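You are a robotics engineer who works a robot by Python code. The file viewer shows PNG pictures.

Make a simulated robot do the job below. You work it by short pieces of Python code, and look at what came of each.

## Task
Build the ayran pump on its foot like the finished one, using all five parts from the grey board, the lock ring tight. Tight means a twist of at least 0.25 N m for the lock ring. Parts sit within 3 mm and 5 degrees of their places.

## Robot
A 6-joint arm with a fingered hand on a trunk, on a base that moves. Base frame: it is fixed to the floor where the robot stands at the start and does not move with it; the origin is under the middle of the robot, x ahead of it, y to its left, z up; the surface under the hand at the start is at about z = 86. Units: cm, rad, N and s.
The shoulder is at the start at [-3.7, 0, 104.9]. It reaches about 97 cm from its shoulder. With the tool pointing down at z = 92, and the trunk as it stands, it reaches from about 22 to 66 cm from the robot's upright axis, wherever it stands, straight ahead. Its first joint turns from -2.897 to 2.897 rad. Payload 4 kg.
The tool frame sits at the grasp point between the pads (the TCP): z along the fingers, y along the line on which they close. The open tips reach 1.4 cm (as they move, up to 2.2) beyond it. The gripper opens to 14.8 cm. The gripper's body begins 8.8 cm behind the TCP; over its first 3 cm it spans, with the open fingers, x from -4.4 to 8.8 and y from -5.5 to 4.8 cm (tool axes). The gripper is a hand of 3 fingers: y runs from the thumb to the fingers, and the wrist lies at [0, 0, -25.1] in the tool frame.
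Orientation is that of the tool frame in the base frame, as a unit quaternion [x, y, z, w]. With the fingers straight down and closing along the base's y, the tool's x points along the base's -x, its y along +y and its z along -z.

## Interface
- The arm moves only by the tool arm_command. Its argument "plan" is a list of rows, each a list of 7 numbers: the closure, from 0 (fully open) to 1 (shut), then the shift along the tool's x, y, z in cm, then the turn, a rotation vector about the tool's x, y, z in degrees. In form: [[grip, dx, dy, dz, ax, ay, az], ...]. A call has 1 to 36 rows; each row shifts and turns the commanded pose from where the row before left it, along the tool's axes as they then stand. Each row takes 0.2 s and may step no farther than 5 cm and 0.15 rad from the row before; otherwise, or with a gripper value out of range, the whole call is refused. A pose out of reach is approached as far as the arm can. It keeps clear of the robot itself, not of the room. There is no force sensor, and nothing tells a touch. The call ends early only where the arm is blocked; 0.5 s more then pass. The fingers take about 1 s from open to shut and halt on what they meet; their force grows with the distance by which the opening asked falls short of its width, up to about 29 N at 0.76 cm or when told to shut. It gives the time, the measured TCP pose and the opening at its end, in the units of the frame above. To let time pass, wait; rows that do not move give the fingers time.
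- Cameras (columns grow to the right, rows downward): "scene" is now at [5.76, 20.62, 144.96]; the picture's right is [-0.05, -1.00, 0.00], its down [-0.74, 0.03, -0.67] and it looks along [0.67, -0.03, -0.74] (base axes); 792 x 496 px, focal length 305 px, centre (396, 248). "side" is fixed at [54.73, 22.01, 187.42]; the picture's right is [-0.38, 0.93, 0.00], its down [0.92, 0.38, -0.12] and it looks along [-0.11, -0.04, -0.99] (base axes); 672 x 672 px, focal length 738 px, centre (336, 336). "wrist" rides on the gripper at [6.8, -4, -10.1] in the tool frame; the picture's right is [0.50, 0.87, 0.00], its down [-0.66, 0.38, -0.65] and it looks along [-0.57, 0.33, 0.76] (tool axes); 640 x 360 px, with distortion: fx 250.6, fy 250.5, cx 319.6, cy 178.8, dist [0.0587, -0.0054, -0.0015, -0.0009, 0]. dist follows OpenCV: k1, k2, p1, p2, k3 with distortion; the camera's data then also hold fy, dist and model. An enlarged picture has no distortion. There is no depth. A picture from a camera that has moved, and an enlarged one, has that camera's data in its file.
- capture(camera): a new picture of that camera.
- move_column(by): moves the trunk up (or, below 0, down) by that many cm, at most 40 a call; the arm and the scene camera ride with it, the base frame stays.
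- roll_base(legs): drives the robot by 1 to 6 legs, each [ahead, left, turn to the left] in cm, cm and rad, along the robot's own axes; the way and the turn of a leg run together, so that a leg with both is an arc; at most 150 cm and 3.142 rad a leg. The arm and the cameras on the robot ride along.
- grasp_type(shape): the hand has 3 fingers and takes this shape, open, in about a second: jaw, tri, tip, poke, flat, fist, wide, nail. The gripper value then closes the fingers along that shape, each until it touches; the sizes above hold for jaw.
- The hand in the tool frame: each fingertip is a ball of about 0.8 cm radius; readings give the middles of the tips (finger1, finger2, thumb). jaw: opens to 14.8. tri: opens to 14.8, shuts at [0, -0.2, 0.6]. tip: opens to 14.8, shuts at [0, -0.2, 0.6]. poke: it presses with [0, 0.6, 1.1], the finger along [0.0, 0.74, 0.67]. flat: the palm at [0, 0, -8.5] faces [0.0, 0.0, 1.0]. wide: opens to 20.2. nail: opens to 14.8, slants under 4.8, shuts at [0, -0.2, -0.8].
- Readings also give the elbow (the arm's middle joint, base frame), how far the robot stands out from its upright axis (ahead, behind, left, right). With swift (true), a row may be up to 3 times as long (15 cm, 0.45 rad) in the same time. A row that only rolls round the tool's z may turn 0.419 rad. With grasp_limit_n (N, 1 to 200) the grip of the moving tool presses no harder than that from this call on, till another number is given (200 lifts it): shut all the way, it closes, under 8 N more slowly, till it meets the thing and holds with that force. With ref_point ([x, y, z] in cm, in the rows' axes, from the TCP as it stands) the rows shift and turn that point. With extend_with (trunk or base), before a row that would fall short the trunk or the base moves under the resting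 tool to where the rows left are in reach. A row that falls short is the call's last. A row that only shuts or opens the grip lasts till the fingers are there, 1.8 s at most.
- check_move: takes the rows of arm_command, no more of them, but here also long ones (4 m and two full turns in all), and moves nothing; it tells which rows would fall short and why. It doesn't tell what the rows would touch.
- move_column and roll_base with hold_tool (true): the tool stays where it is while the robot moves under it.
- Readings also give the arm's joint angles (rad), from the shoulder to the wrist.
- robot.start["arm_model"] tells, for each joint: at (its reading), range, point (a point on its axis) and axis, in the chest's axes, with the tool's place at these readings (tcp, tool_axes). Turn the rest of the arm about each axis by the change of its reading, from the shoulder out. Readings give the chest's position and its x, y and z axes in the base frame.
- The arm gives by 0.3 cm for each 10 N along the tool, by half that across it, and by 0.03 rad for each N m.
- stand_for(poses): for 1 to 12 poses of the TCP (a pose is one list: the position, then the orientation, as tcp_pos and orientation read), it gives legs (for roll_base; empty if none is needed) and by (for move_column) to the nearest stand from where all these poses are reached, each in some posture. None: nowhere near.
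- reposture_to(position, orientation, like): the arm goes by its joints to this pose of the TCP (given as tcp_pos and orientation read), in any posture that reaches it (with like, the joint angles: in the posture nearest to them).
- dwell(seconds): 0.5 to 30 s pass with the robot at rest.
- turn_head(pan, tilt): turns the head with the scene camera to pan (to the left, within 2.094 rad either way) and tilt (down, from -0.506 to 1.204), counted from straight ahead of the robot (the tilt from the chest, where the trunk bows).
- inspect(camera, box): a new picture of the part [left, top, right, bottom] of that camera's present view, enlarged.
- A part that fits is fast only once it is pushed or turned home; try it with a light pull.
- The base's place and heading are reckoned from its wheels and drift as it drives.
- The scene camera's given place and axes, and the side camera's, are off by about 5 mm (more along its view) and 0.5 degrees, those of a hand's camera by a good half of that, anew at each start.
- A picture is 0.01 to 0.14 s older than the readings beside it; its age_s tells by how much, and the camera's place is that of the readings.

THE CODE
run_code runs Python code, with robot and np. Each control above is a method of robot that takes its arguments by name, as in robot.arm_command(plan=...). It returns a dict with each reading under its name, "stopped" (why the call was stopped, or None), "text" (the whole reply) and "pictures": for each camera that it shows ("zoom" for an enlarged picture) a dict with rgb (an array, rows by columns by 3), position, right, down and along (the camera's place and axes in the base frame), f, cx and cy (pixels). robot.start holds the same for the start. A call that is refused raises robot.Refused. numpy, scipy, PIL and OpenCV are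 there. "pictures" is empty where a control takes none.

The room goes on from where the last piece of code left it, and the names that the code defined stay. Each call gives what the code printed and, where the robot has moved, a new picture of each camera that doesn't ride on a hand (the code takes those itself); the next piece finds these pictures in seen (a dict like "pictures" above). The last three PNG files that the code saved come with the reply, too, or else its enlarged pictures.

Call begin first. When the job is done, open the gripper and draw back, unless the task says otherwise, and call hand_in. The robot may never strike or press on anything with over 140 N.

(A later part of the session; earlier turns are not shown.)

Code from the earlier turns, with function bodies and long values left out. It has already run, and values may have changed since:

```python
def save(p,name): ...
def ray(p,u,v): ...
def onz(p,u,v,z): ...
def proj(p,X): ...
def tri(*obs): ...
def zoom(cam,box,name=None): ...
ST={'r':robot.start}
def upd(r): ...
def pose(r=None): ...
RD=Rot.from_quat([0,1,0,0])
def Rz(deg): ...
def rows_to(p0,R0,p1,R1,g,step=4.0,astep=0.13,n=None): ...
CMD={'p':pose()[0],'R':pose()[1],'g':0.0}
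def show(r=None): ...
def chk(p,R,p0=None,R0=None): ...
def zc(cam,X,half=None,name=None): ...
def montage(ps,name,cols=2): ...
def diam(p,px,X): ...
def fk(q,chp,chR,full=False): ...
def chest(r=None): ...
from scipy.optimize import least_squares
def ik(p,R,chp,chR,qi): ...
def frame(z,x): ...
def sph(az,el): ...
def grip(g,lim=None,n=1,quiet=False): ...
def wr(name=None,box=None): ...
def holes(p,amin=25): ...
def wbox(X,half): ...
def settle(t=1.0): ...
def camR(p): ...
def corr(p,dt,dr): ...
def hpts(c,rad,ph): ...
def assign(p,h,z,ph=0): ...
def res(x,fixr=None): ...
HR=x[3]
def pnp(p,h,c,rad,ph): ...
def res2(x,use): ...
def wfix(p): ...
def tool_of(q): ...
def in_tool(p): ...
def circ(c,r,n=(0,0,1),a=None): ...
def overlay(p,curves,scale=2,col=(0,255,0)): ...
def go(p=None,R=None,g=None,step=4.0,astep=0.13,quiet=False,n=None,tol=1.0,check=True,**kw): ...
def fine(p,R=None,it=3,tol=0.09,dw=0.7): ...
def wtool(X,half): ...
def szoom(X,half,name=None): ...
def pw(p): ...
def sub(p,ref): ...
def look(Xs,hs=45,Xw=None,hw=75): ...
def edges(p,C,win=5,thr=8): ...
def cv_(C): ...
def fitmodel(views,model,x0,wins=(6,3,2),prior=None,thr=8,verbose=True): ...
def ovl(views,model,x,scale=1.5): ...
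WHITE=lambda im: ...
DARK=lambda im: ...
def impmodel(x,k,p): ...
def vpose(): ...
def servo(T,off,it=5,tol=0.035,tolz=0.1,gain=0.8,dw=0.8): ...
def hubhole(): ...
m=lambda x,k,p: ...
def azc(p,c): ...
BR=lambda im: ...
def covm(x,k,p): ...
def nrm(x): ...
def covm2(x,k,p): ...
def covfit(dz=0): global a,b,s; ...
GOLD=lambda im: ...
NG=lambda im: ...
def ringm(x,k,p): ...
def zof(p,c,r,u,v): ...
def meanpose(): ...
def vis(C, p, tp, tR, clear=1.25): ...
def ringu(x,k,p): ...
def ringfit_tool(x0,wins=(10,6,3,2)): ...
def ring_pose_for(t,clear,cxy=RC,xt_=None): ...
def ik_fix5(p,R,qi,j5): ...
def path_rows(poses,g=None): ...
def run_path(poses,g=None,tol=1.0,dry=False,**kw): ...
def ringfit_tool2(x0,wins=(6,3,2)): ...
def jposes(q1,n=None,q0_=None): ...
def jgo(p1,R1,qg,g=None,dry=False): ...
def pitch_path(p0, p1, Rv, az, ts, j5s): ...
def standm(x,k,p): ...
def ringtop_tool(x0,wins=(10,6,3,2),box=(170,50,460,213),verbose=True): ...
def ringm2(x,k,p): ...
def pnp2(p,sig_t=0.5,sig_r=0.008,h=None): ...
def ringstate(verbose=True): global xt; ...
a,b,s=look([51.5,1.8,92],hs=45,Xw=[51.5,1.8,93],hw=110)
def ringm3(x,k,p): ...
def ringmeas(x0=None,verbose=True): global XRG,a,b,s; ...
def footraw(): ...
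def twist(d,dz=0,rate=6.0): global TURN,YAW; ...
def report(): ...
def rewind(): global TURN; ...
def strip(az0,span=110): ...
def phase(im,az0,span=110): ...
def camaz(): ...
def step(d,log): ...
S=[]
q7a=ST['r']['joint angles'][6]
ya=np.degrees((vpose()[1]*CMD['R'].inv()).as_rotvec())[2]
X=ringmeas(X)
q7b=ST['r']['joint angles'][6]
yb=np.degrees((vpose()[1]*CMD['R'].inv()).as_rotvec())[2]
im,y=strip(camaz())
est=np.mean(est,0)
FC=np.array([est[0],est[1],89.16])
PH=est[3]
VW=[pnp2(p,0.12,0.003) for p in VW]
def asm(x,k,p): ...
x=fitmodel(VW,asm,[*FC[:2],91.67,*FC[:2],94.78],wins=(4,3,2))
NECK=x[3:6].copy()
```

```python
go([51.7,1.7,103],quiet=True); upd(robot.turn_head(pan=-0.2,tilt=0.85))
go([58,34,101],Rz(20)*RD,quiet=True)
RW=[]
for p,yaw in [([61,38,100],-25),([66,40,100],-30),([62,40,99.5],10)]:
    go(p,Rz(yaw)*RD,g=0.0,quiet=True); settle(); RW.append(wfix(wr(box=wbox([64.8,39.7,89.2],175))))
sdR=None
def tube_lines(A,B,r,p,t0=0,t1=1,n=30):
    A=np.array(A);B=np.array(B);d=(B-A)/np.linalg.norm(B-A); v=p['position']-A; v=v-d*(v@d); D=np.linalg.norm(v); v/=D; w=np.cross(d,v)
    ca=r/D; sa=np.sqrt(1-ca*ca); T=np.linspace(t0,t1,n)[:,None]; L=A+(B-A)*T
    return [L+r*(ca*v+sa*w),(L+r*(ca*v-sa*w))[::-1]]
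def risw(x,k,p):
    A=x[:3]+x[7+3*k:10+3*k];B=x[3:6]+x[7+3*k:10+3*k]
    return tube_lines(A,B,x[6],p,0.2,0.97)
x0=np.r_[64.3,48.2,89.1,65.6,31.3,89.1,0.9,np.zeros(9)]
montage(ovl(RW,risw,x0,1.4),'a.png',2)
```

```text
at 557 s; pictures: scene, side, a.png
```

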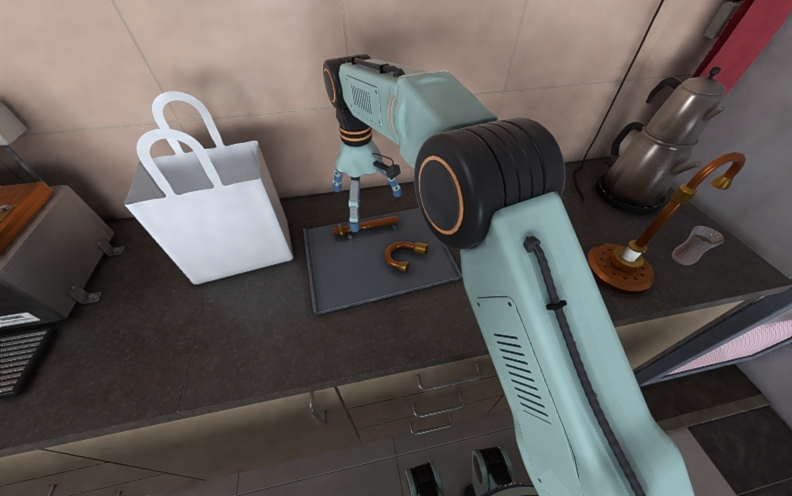

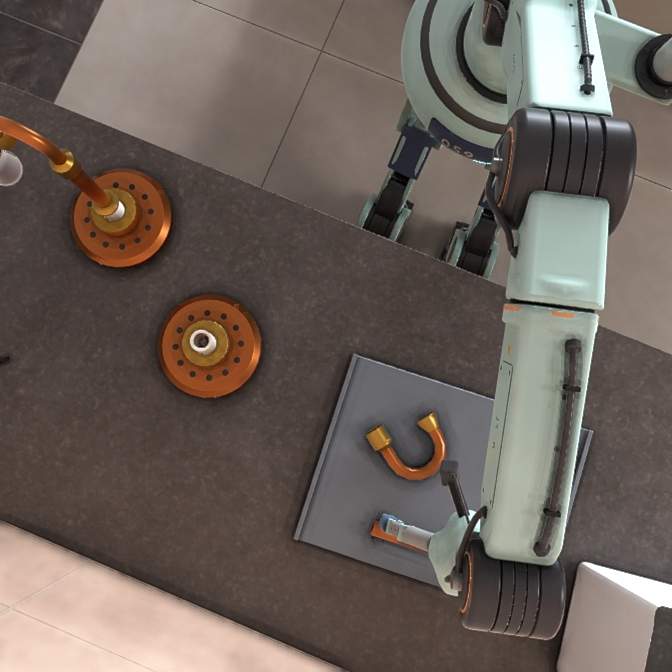

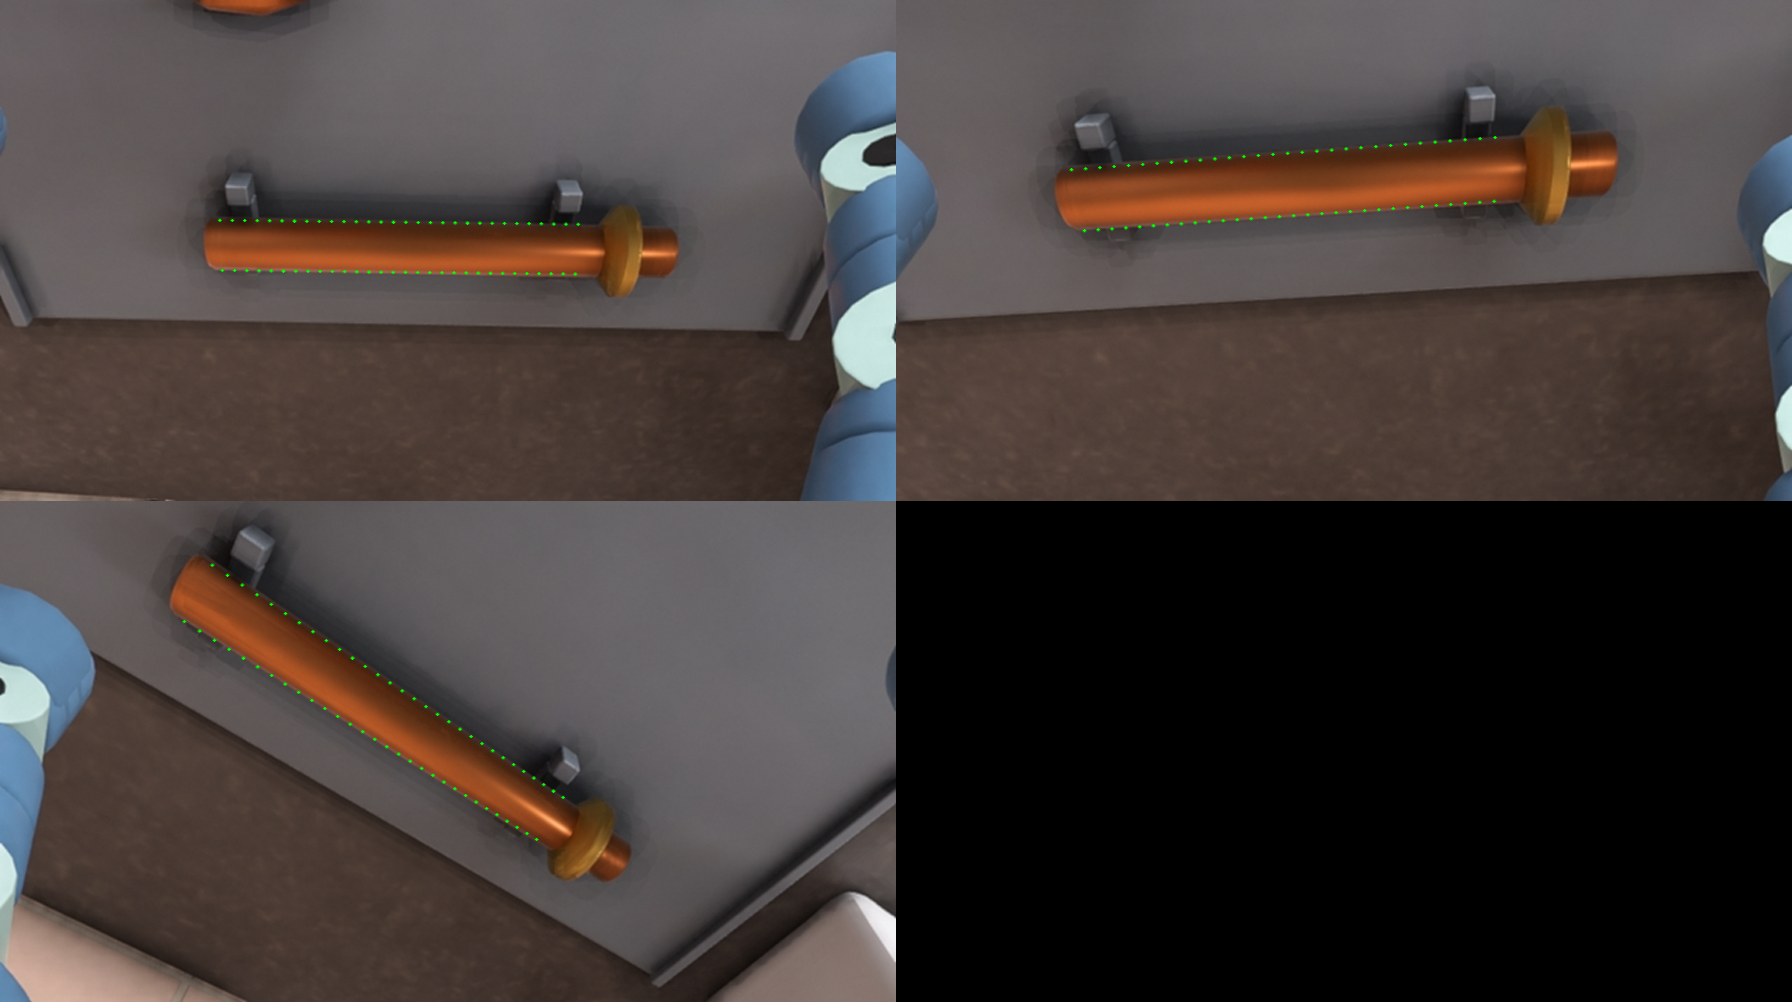

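```python
go([64.8,41,99],Rz(88)*RD,g=0.3,quiet=True); settle(); show(); RW.append(wfix(wr(box=wbox([64.8,39.7,89.2],175))))
go([66.5,42,96],Rz(88)*RD,g=0.3,quiet=True); settle(); show(); RW.append(wfix(wr(box=wbox([64.8,39.7,89.2],200))))
x0=np.r_[64.3,48.2,89.1,65.6,31.3,89.1,0.9,np.zeros(15)]
pri=lambda y:np.r_[y[7:]/0.05*0.5,(y[1]-48.2)*10,(y[4]-31.3)*10]
def riswG(x,k,p): return [(C,GOLD) for C in risw(x,k,p)]
x=fitmodel(RW,risw,x0,wins=(6,3,2),prior=pri,thr=4); XRS=x.copy()
A=x[:3];B=x[3:6];d=(B-A)/np.linalg.norm(B-A); print('az',np.degrees(np.arctan2(d[1],d[0])))
def along(p,u,v):
    o,r=ray(p,u,v); M=np.array([[1,-d@r],[d@r,-1]]); t=np.linalg.solve(M,[(o-A)@d,(o-A)@r]); return t[0]
print('view1: low end',along(RW[1],(1613-896)/1.4,(133)/1.4),along(RW[1],(1609-896)/1.4,(194)/1.4),'collar underside',along(RW[1],(1563-896)/1.4,107/1.4),along(RW[1],(1557-896)/1.4,223/1.4),'top',along(RW[1],(1063-896)/1.4,171/1.4),along(RW[1],(1074-896)/1.4,229/1.4))
montage(ovl(RW,risw,x,1.4)[1:],'a.png',2)
```

```text
t 560.9 p [64.69 41.03 98.99] err [-0.11  0.03 -0.01] Rerr(base,deg) [0.16 0.16 0.06] w 10.01 stop None q [-0.265, 0.803, 0.0, 0.661, -0.044, 1.508, -2.85]
t 562.6 p [66.4  41.94 96.13] err [-0.1  -0.06  0.13] Rerr(base,deg) [0.16 0.16 0.06] w 10.01 stop None q [-0.269, 0.935, 0.0, 0.483, -0.045, 1.553, -2.847]
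fit [64.266 48.2   88.585 65.403 31.3   88.577  0.941 -0.026 -0.001  0.777
  0.325  0.001 -0.048  0.012  0.001  0.722 -0.132 -0.002 -0.006  0.026
  0.001  0.109] n [[30, 30], [30, 30], [30, 30], [23, 21], [24, 22]] med 0.09 inl 0.93
az -86.15155306673631
view1: low end -0.28047337067134787 -0.30976546006802635 collar underside 1.3102418051953846 1.2989648786004742 top 16.91447018848245 16.94084203272111
at 563 s; pictures: scene, side, a.png
```

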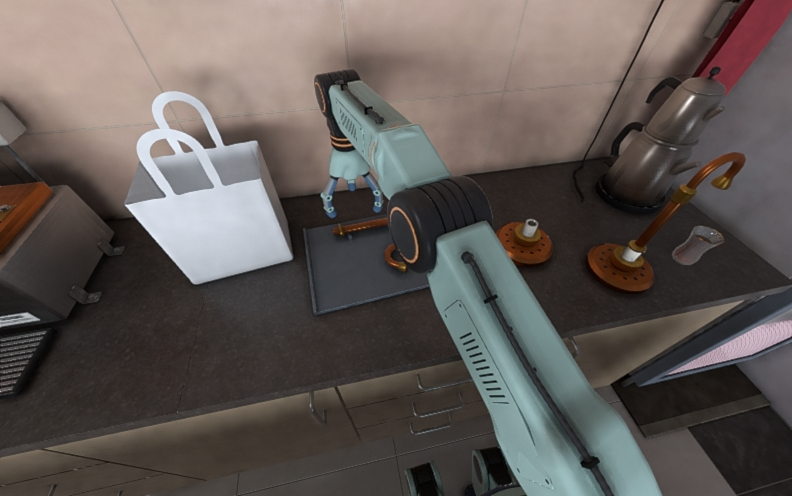

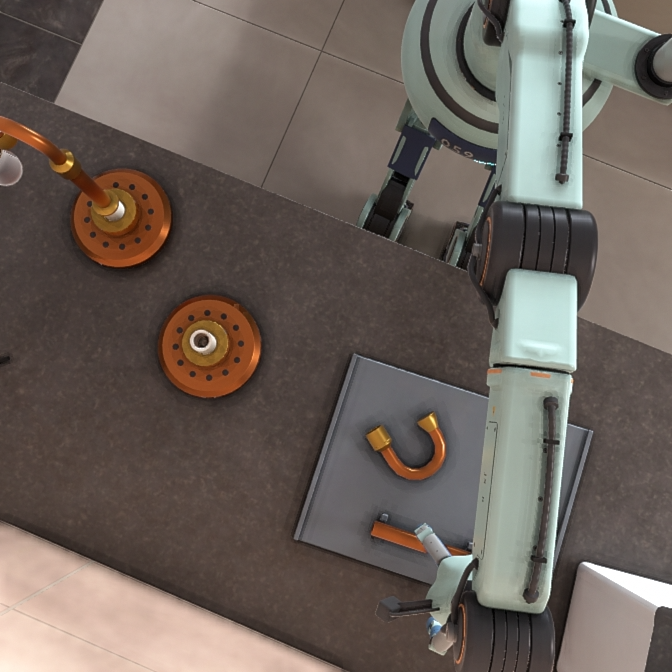

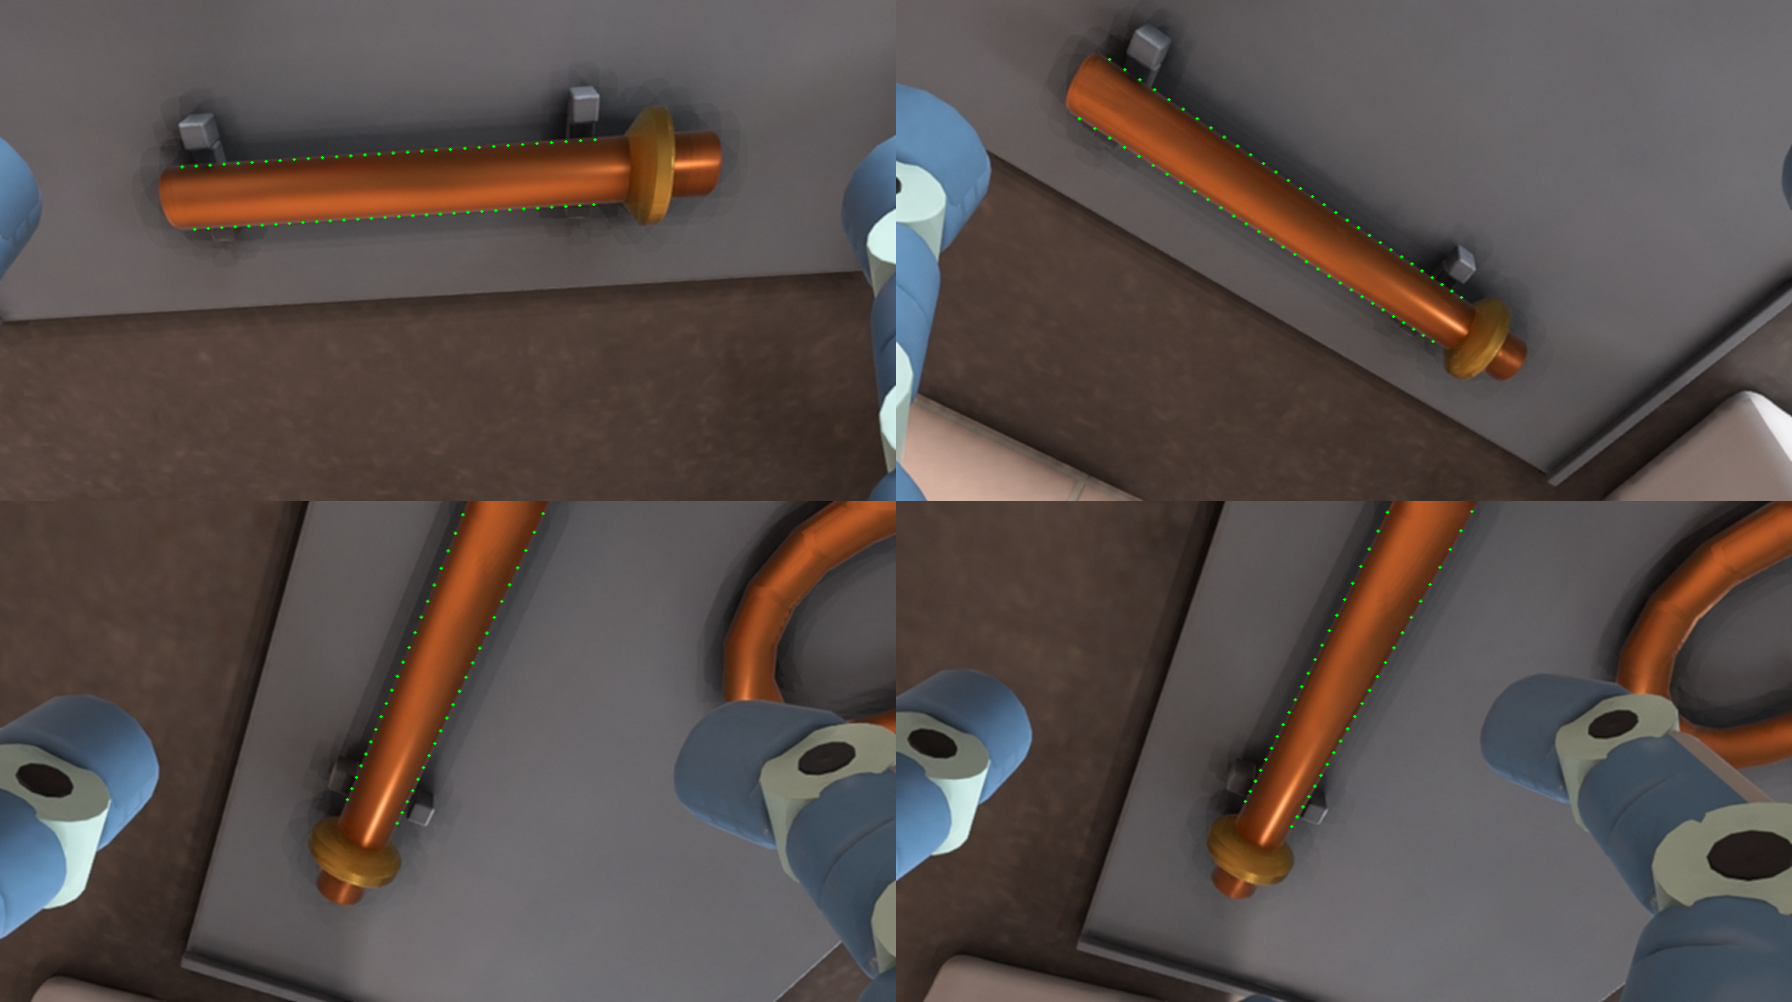

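```python
def orient(C,ctr,p):
    uv=proj(p,C[[0,-1]]); t=uv[1]-uv[0]; nn=np.array([-t[1],t[0]])
    return C if nn@(uv.mean(0)-proj(p,ctr)[0])>0 else C[::-1]
def tube(A,B,r,p,t0=0,t1=1,n=30,feat=GOLD):
    ctr=np.array(A)+(np.array(B)-A)*(t0+t1)/2
    return [(orient(C,ctr,p),feat) for C in tube_lines(A,B,r,p,t0,t1,n)]
CHR=lambda im: 150*(im[...,0]-im[...,2])/(im[...,0]+im[...,2]+12)
def risw(x,k,p): return tube([x[0],48.2,x[1]],[x[2],31.3,x[3]],x[4],p,0.2,0.97,feat=CHR)
x=fitmodel(RW,risw,[64.3,89.1,65.6,89.1,0.9],wins=(10,6),thr=4)
A=np.array([x[0],48.2,x[1]]);B=np.array([x[2],31.3,x[3]]);d=(B-A)/np.linalg.norm(B-A); print('az',np.degrees(np.arctan2(d[1],d[0])))
print('view1: low end',along(RW[1],(1613-896)/1.4,(133)/1.4),along(RW[1],(1609-896)/1.4,(194)/1.4),'collar underside',along(RW[1],(1563-896)/1.4,107/1.4),along(RW[1],(1557-896)/1.4,223/1.4),'top',along(RW[1],(1063-896)/1.4,171/1.4),along(RW[1],(1074-896)/1.4,229/1.4))
montage(ovl(RW,risw,x,1.4)[1:],'a.png',2)
for k in range(5): fitmodel([RW[k]],lambda y,k_,p:tube([y[0],48.2,89.1],[y[1],31.3,89.1],y[2],p,0.2,0.97,feat=CHR),[x[0],x[2],.9],wins=(8,4,2),thr=4)
```

```text
fit [64.363 89.128 65.517 89.107  0.879] n [[30, 30], [30, 30], [30, 30], [23, 21], [24, 22]] med 0.27 inl 0.83
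az -86.09212583665767
view1: low end -0.11805529230727067 -0.1520134194001773 collar underside 1.4389668561488331 1.4203067859948293 top 16.706536252224076 16.7424781384881
fit [64.401 65.516  0.875] n [[30, 30]] med 0.02 inl 1.0
fit [64.363 65.523  0.882] n [[30, 30]] med 0.2 inl 1.0
fit [64.371 65.518  0.881] n [[30, 30]] med 0.24 inl 1.0
fit [64.194 65.324  0.887] n [[23, 21]] med 0.23 inl 1.0
fit [64.379 65.51   0.881] n [[24, 22]] med 0.26 inl 1.0
at 563 s; pictures: a.png
```

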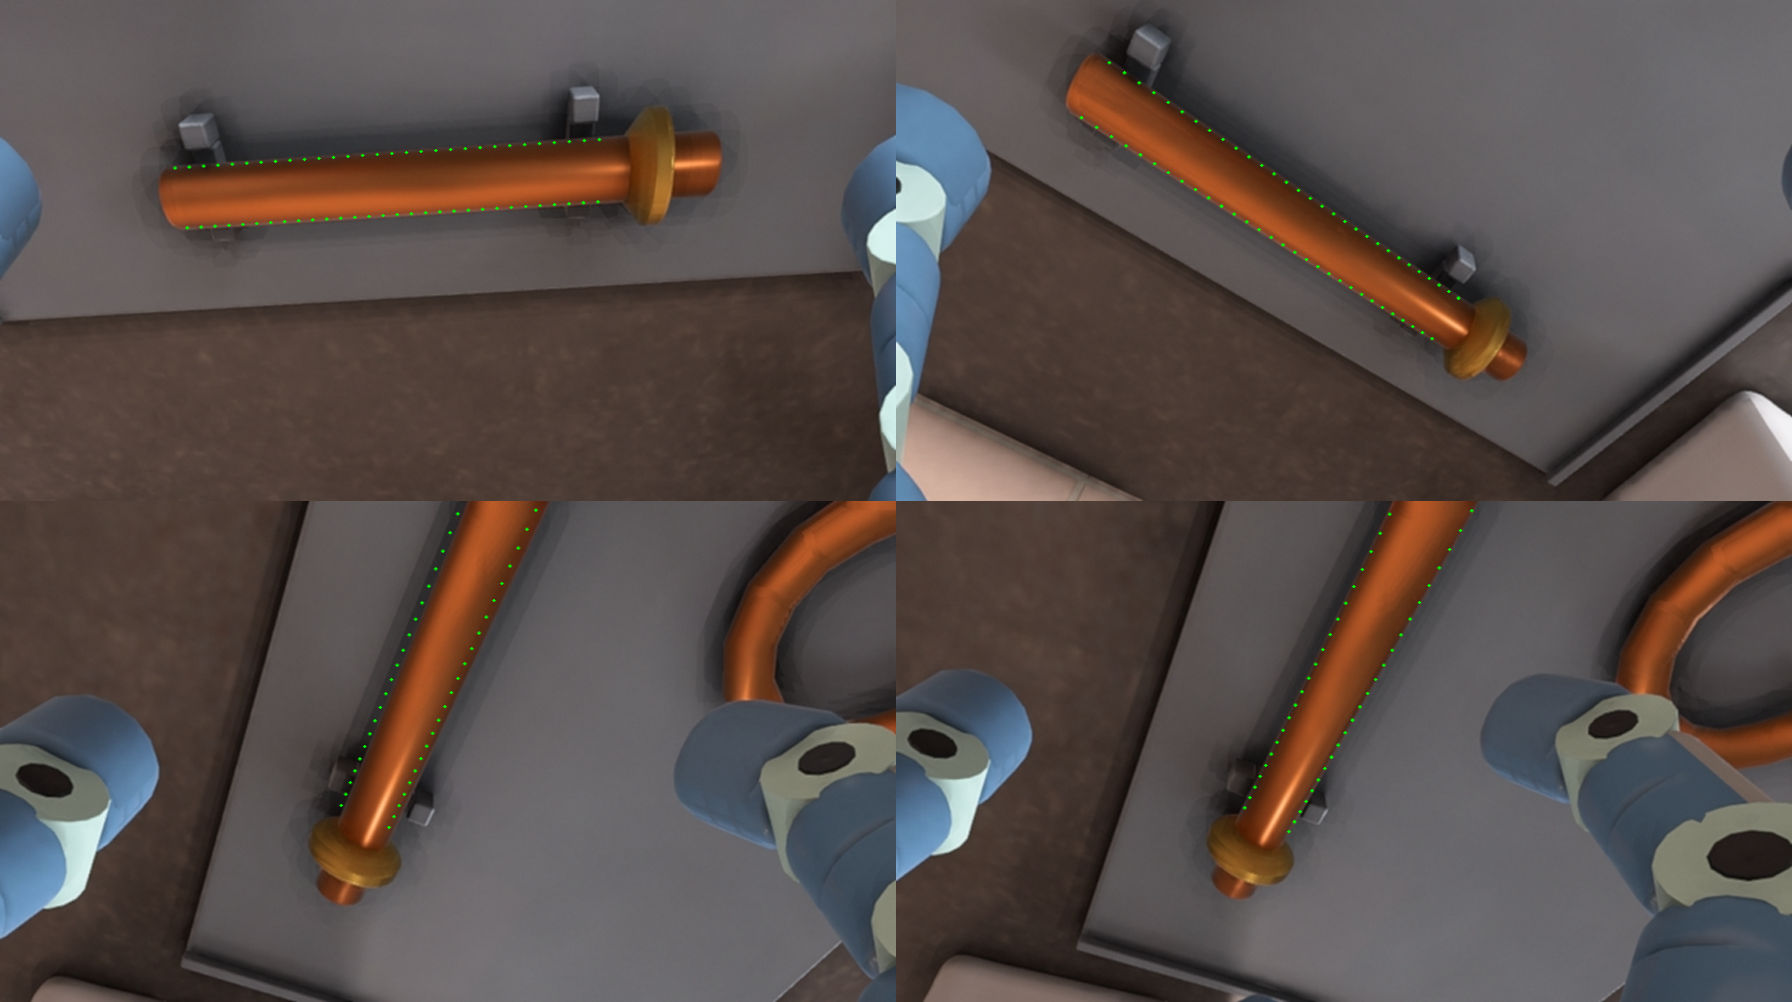

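```python
Rr=Rz(93.9)*RD; G=A+d*8.2; print(G,Rr.apply([1,0,0]),d)
def tube_tool(x0,wins=(10,6,3,2),verbose=True):
    # x: y,z of the axis at tool x=0, slopes dy/dx, dz/dx, x of the low end
    p=in_tool(zoom('wrist',[150,20,490,340]))
    def m(x,k,p):
        dd=np.array([1,x[2],x[3]]);dd/=np.linalg.norm(dd); c=np.array([0,x[0],x[1]]); E=c+dd*x[4]
        az=np.arange(0,360,6)
        C=circ(E+dd*1.6,1.7,dd,a=az); v=p['position']-(E+dd*1.6); far=(C-(E+dd*1.6))@v>0.3*np.linalg.norm(v-dd*(v@dd))*1.7
        i=np.where(far)[0]; 
        if far[0] and far[-1]: i=np.r_[i[i>=np.where(~far)[0].max()],i[i<np.where(~far)[0].min()]]
        return tube(c,E,0.88,p,0.3,0.62,15,CHR)+tube(c+dd*2,c+dd*6,0.88,p,0,1,15,CHR)+[(C[i],CHR)]
    x=fitmodel([p],m,x0,wins=wins,thr=4,prior=lambda y:np.r_[(y[2:4]-x0[2:4])/0.05],verbose=verbose)
    return x,ovl([p],m,x,1.5)[0]
P=G+Rr.apply([0,0.3,-0.45])
go(P+[0,0,4],Rr,g=0.62,step=1.5); settle(0.8); e=P+[0,0,4]-meanpose(); print(e)
go(CMD['p']+e+[0,0,-2.5],step=0.8); settle(0.8); e=P+[0,0,1.5]-meanpose(); print(e)
go(CMD['p']+e*0.6+[0,0,-1.5],step=0.5); settle(0.8); print(meanpose()-P)
xr,im=tube_tool(np.array([-0.3,0.45,0,0,-8.4]))
montage([im,szoom(G,60)],'a.png',2)
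```

```text
[64.922 40.019 89.118] [ 0.068 -0.998  0.   ] [ 0.068 -0.998 -0.001]
t 563.6 p [64.64 40.06 93.58] err [0.018 0.061 0.012] Rerr(base,deg) [0.15 0.33 0.07] w 5.94 stop None q [-0.246, 0.796, 0.0, 0.829, -0.042, 1.346, -2.964]
[ 0.014 -0.091 -0.038]
t 565.4 p [64.45 39.96 91.07] err [-0.186  0.052  0.04 ] Rerr(base,deg) [0.15 0.33 0.07] w 5.61 stop None q [-0.244, 0.808, 0.0, 0.88, -0.044, 1.286, -2.964]
[ 0.221  0.08  -0.075]
t 567.3 p [64.49 39.96 89.67] err [-0.279  0.004  0.185] Rerr(base,deg) [0.15 0.33 0.07] w 5.61 stop None q [-0.244, 0.824, 0.0, 0.89, -0.044, 1.258, -2.962]
[-0.118 -0.023  0.05 ]
Traceback (most recent call last):
  File "code76", line 19, in <module>
    xr,im=tube_tool(np.array([-0.3,0.45,0,0,-8.4]))
          ~~~~~~~~~^^^^^^^^^^^^^^^^^^^^^^^^^^^^^^^^
  File "code76", line 13, in tube_tool
    x=fitmodel([p],m,x0,wins=wins,thr=4,prior=lambda y:np.r_[(y[2:4]-x0[2:4])/0.05],verbose=verbose)
  File "code24", line 31, in fitmodel
    s=least_squares(f,x,loss='soft_l1' if win==wins[0] else 'cauchy',f_scale=0.6); x=s.x
  File "code24", line 28, in f
    if len(e): o.append(((proj(p,cv_(C))[e[:,0].astype(int)]-e[:,1:3])*e[:,3:5]).sum(1))
                          ~~~~~~~~~~~~~~^^^^^^^^^^^^^^^^^^^^
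IndexError: index 24 is out of bounds for axis 0 with size 24
at 568 s; pictures: scene, side, 1307_zoom.png
```

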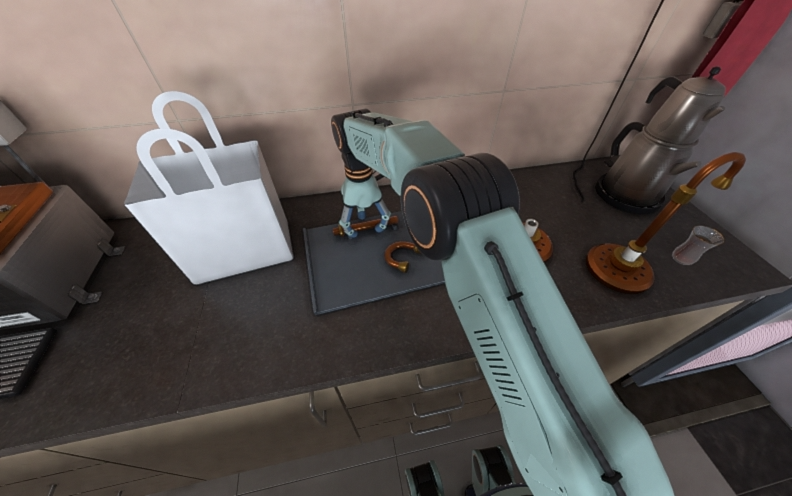

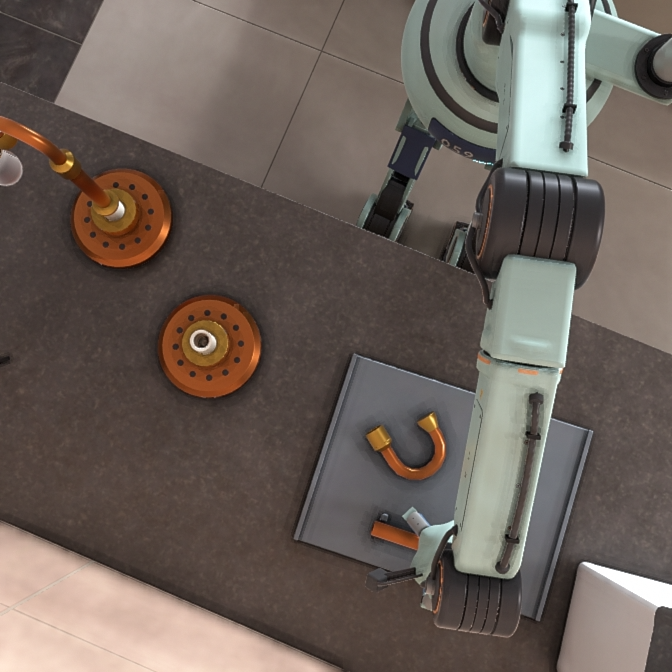

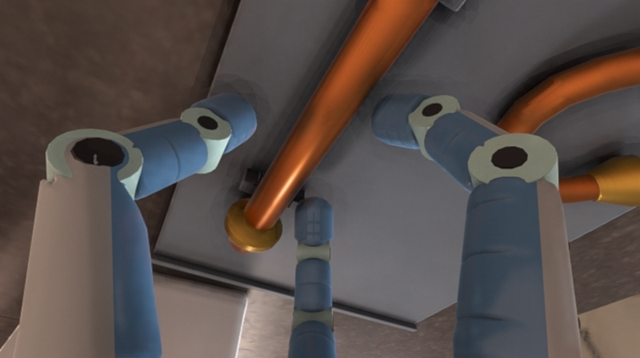

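```python
def ris_axis(x):
    dd=np.array([1,x[2],x[3]]);dd/=np.linalg.norm(dd); c=np.array([0,x[0],x[1]]); return c,dd,c+dd*x[4]
def tube_tool(x0,wins=(12,8,4,2),verbose=True):
    x0=np.array(x0,float)
    ps=[in_tool(zoom('wrist',[200,175,360,265])),in_tool(zoom('wrist',[250,5,470,129]))]
    def m(x,k,p):
        c,dd,E=ris_axis(x)
        if k==0: return tube(c,E,0.88,p,0.35,0.62,15,CHR)+[(circ(E+dd*1.6,1.7,dd,a=-107.6+np.arange(-75,76,5)),CHR),(circ(E+dd*1.98,1.7,dd,a=-107.6+np.arange(95,126,5)),CHR),(circ(E+dd*1.98,1.7,dd,a=-107.6+np.arange(-125,-94,5)),CHR)]
        return tube(c+dd*1.5,c+dd*6,0.88,p,0,1,25,CHR)
    x=fitmodel(ps,m,x0,wins=wins,thr=4,prior=lambda y:np.r_[(y[2:4]-x0[2:4])/0.1],verbose=verbose)
    return x,ovl(ps,m,x,1.2)
xr,im0=tube_tool([-0.4,0.5,0,0,-8.4])
grip(1.0,lim=25); settle(0.6); xr,im1=tube_tool(xr,wins=(20,12,6,3,2))
go(CMD['p']+[0,0,0.8],step=0.3); settle(1.5); xr,im2=tube_tool(xr)
settle(3); xr,im2=tube_tool(xr); print(ST['r']['fingertips'])
montage(im0+im1+im2,'a.png',2)
```

```text
fit [-0.495  0.48  -0.015 -0.057 -8.232] n [[14, 15, 31, 7, 7], [20, 25]] med 0.35 inl 0.98
g 1.0 w 1.69 [[1.4, 0.93, 0.68], [-1.24, 0.84, 0.69], [0.0, -2.09, 0.72]] None
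fit [-0.827  0.628 -0.012 -0.059 -8.216] n [[14, 15, 31, 7, 7], [21, 25]] med 0.47 inl 0.96
t 571.5 p [64.78 39.95 90.29] err [ 0.011 -0.006  0.005] Rerr(base,deg) [-0.01  0.32  0.07] w 1.12 stop None q [-0.243, 0.822, 0.0, 0.876, -0.044, 1.276, -2.964]
fit [-0.803  0.519 -0.01  -0.061 -8.098] n [[13, 15, 31, 4, 5], [21, 25]] med 0.3 inl 0.97
fit [-0.799  0.532 -0.011 -0.064 -8.153] n [[13, 15, 31, 4, 7], [21, 25]] med 0.29 inl 0.97
[[0.53, 0.53, 0.61], [-0.45, 0.64, 0.58], [0.06, -2.0, 0.57]]
at 576 s; pictures: scene, side, a.png
```

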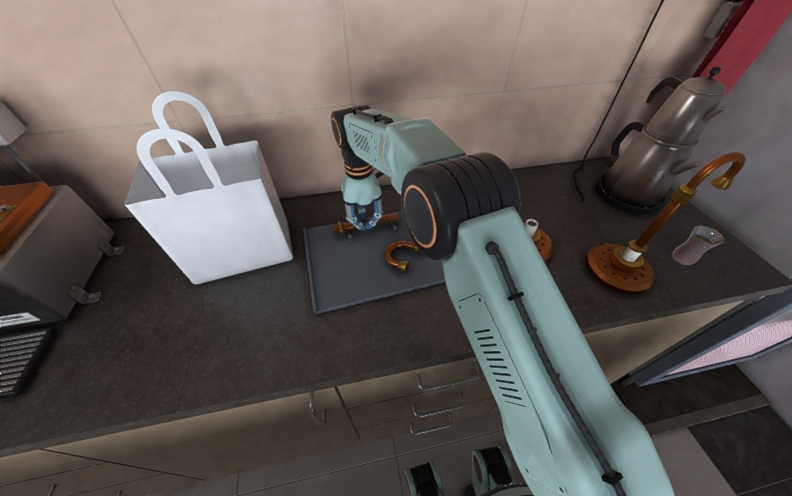

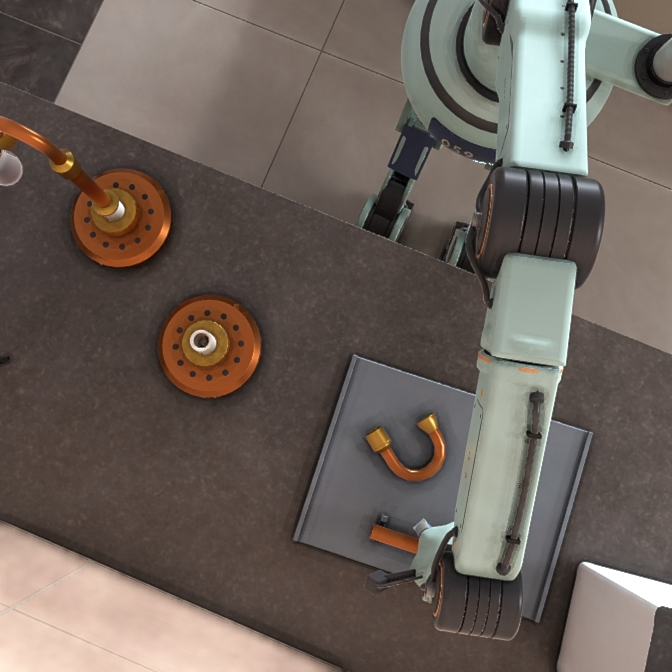

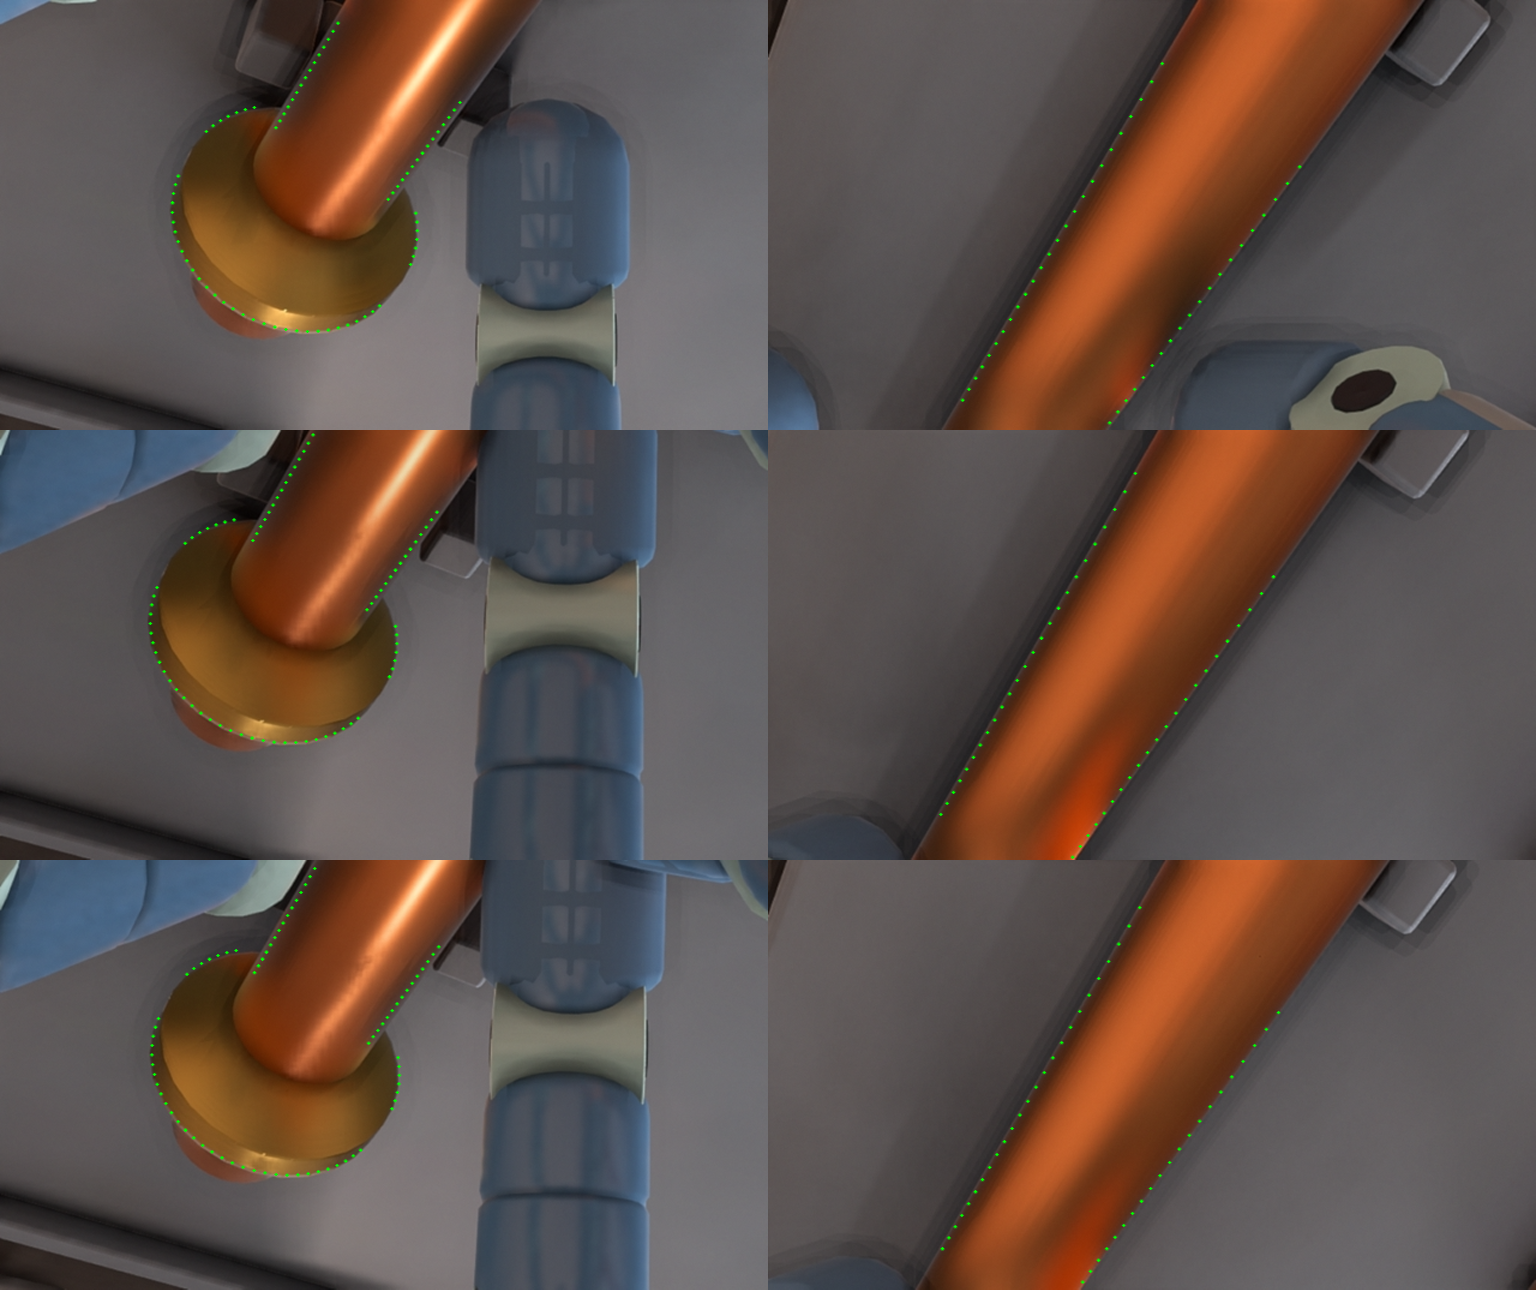

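```python
go(CMD['p']+[0,0,4],step=0.8,quiet=True); go([57,26,95],Rz(75)*RD,step=1.5,astep=0.08); xr,im=tube_tool(xr)
for yaw in [-10,-95,-180]:
    go([57,25,95],Rz(yaw)*RD,astep=0.1); xr,im=tube_tool(xr); assert ST['r']['width']>0.6
print(ST['r']['fingertips'])
Rv=Rz(-180)*RD
PATH=pitch_path(CMD['p'],[57,25,104],Rv,0,np.linspace(4,90,24),([0,30,50,90],[0,0,0,0]))
run_path(PATH,dry=True)
print([round((p+R.apply([-8.4,-0.8,0.5]))[2],1) for p,R in PATH])
montage(im,'a.png',2)
```

```text
t 580.0 p [57.06 25.9  95.06] err [ 0.06 -0.1   0.06] Rerr(base,deg) [0.41 0.03 0.14] w 1.14 stop None q [-0.026, 0.466, 0.0, 1.398, 0.003, 1.098, -2.862]
fit [-0.802  0.499 -0.009 -0.066 -8.075] n [[13, 11, 31, 7, 7], [18, 25]] med 0.33 inl 0.85
t 583.3 p [56.86 24.97 94.93] err [-0.14 -0.03 -0.07] Rerr(base,deg) [ 0.22 -0.13  0.13] w 1.14 stop None q [-0.009, 0.461, 0.0, 1.407, 0.002, 1.093, -1.396]
fit [-0.802  0.496 -0.008 -0.071 -8.062] n [[14, 11, 31, 7, 4], [13, 25]] med 0.34 inl 0.87
t 586.6 p [57.04 24.93 95.07] err [ 0.04 -0.07  0.07] Rerr(base,deg) [ 0.23 -0.25  0.06] w 1.14 stop None q [-0.009, 0.463, 0.0, 1.4, 0.002, 1.096, 0.089]
fit [-0.812  0.445 -0.01  -0.077 -8.016] n [[13, 13, 30, 3, 1], [20, 20]] med 0.25 inl 0.94
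t 590.0 p [56.87 24.96 95.12] err [-0.13 -0.04  0.12] Rerr(base,deg) [ 0.34 -0.11 -0.34] w 1.14 stop None q [-0.01, 0.463, 0.0, 1.405, 0.003, 1.094, 1.578]
fit [-0.825  0.402 -0.006 -0.065 -7.81 ] n [[13, 13, 28, 1, 1], [20, 25]] med 0.31 inl 0.96
[[0.53, 0.53, 0.61], [-0.45, 0.64, 0.58], [0.04, -1.98, 0.54]]
q range [-0.01   0.087  0.     1.472  0.    -1.31   1.569] [-0.009  0.419  0.     2.406  0.     1.001  1.575] last rot dev [ 0.    -0.     0.239]
24 every row is in reach
fingertips at the last pose, as now bent (base frame): [[57.5, 24.4, 104.6], [57.5, 24.4, 103.6], [57.5, 26.9, 104.1]]
[np.float64(94.3), np.float64(94.1), np.float64(94.0), np.float64(93.8), np.float64(93.7), np.float64(93.6), np.float64(93.4), np.float64(93.3), np.float64(93.3), np.float64(93.2), np.float64(93.2), np.float64(93.2), np.float64(93.2), np.float64(93.3), np.float64(93.4), np.float64(93.5), np.float64(93.6), np.float64(93.8), np.float64(94.0), np.float64(94.3), np.float64(94.5), np.float64(94.9), np.float64(95.2), np.float64(95.6)]
at 590 s; pictures: scene, side, a.png
```

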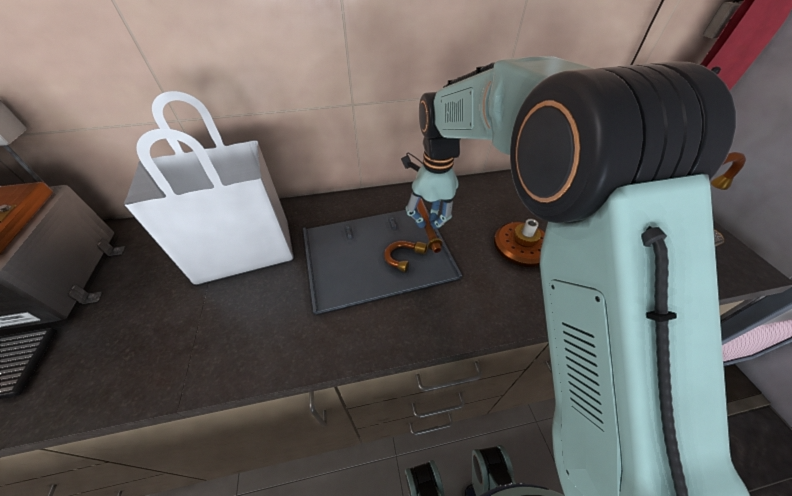

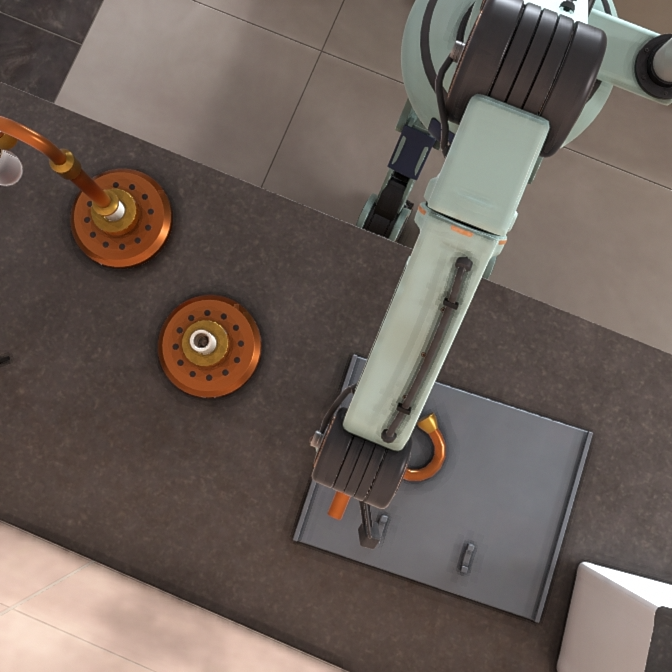

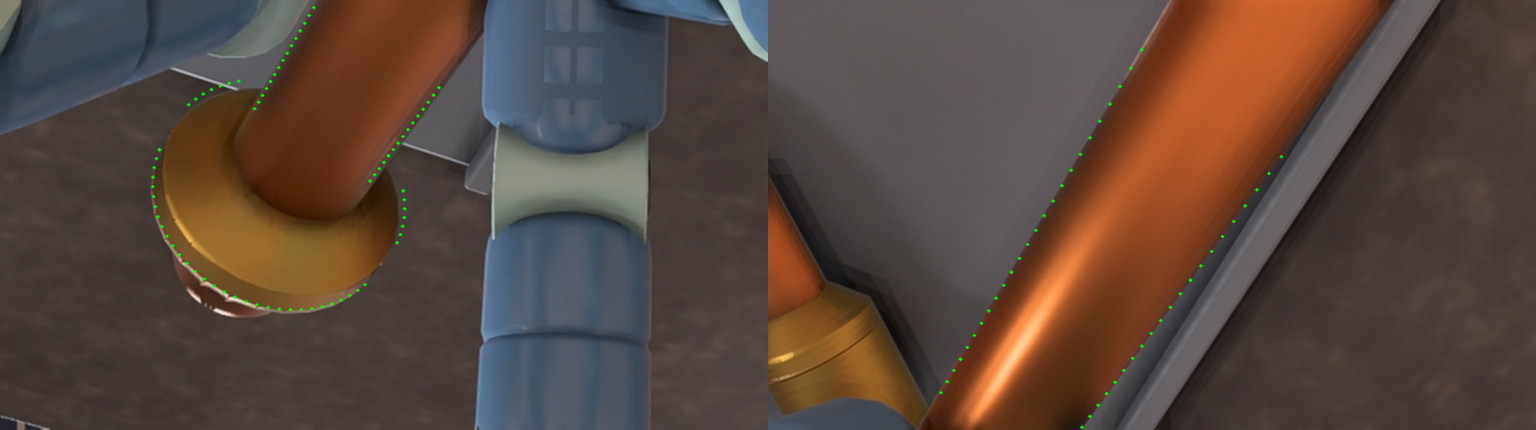

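```python
run_path(PATH); go(CMD['p']+[0,0,2.5],step=1)
AZF=float(np.degrees(np.arctan2(NECK[1]-24.7,NECK[0]+1.1))); print(AZF)
RH=frame(sph(AZF,0),[0,0,1])
P=np.r_[NECK[:2],106.5]-RH.apply([0,-0.8,0.5])
go(P,RH,step=1.6,astep=0.05); upd(robot.turn_head(pan=-0.7,tilt=0.7)); settle(); show()
w=wr(); sc=szoom([51.7,1.7,101],110); sd=zoom('side',[120,250,290,420])
montage([w,sc,sd],'a.png',2)
```

```text
t 595.3 p [ 57.01  25.   104.14] err [0.01 0.   0.14] Rerr(base,deg) [ 0.32 -0.16  0.09] w 1.13 stop None q [-0.01, 0.29, 0.0, 2.41, 0.0, -1.312, 1.574]
t 596.4 p [ 56.83  25.03 106.67] err [-0.17  0.03  0.17] Rerr(base,deg) [ 0.16 -0.08  0.09] w 1.13 stop None q [-0.01, 0.216, 0.0, 2.41, 0.0, -1.237, 1.574]
-23.477790298978213
t 600.0 p [ 50.79   1.   106.49] err [-0.185 -0.209 -0.01 ] Rerr(base,deg) [ 0.18  0.05 -0.02] w 1.14 stop None q [0.449, 0.218, 0.0, 2.44, -0.038, -1.251, 1.662]
t 602.3 p [ 50.81   1.03 106.5 ] err [-0.165 -0.179  0.   ] Rerr(base,deg) [ 0.16 -0.03 -0.19] w 1.14 stop None q [0.447, 0.218, 0.0, 2.44, -0.037, -1.251, 1.662]
at 602 s; pictures: scene, side, a.png
```

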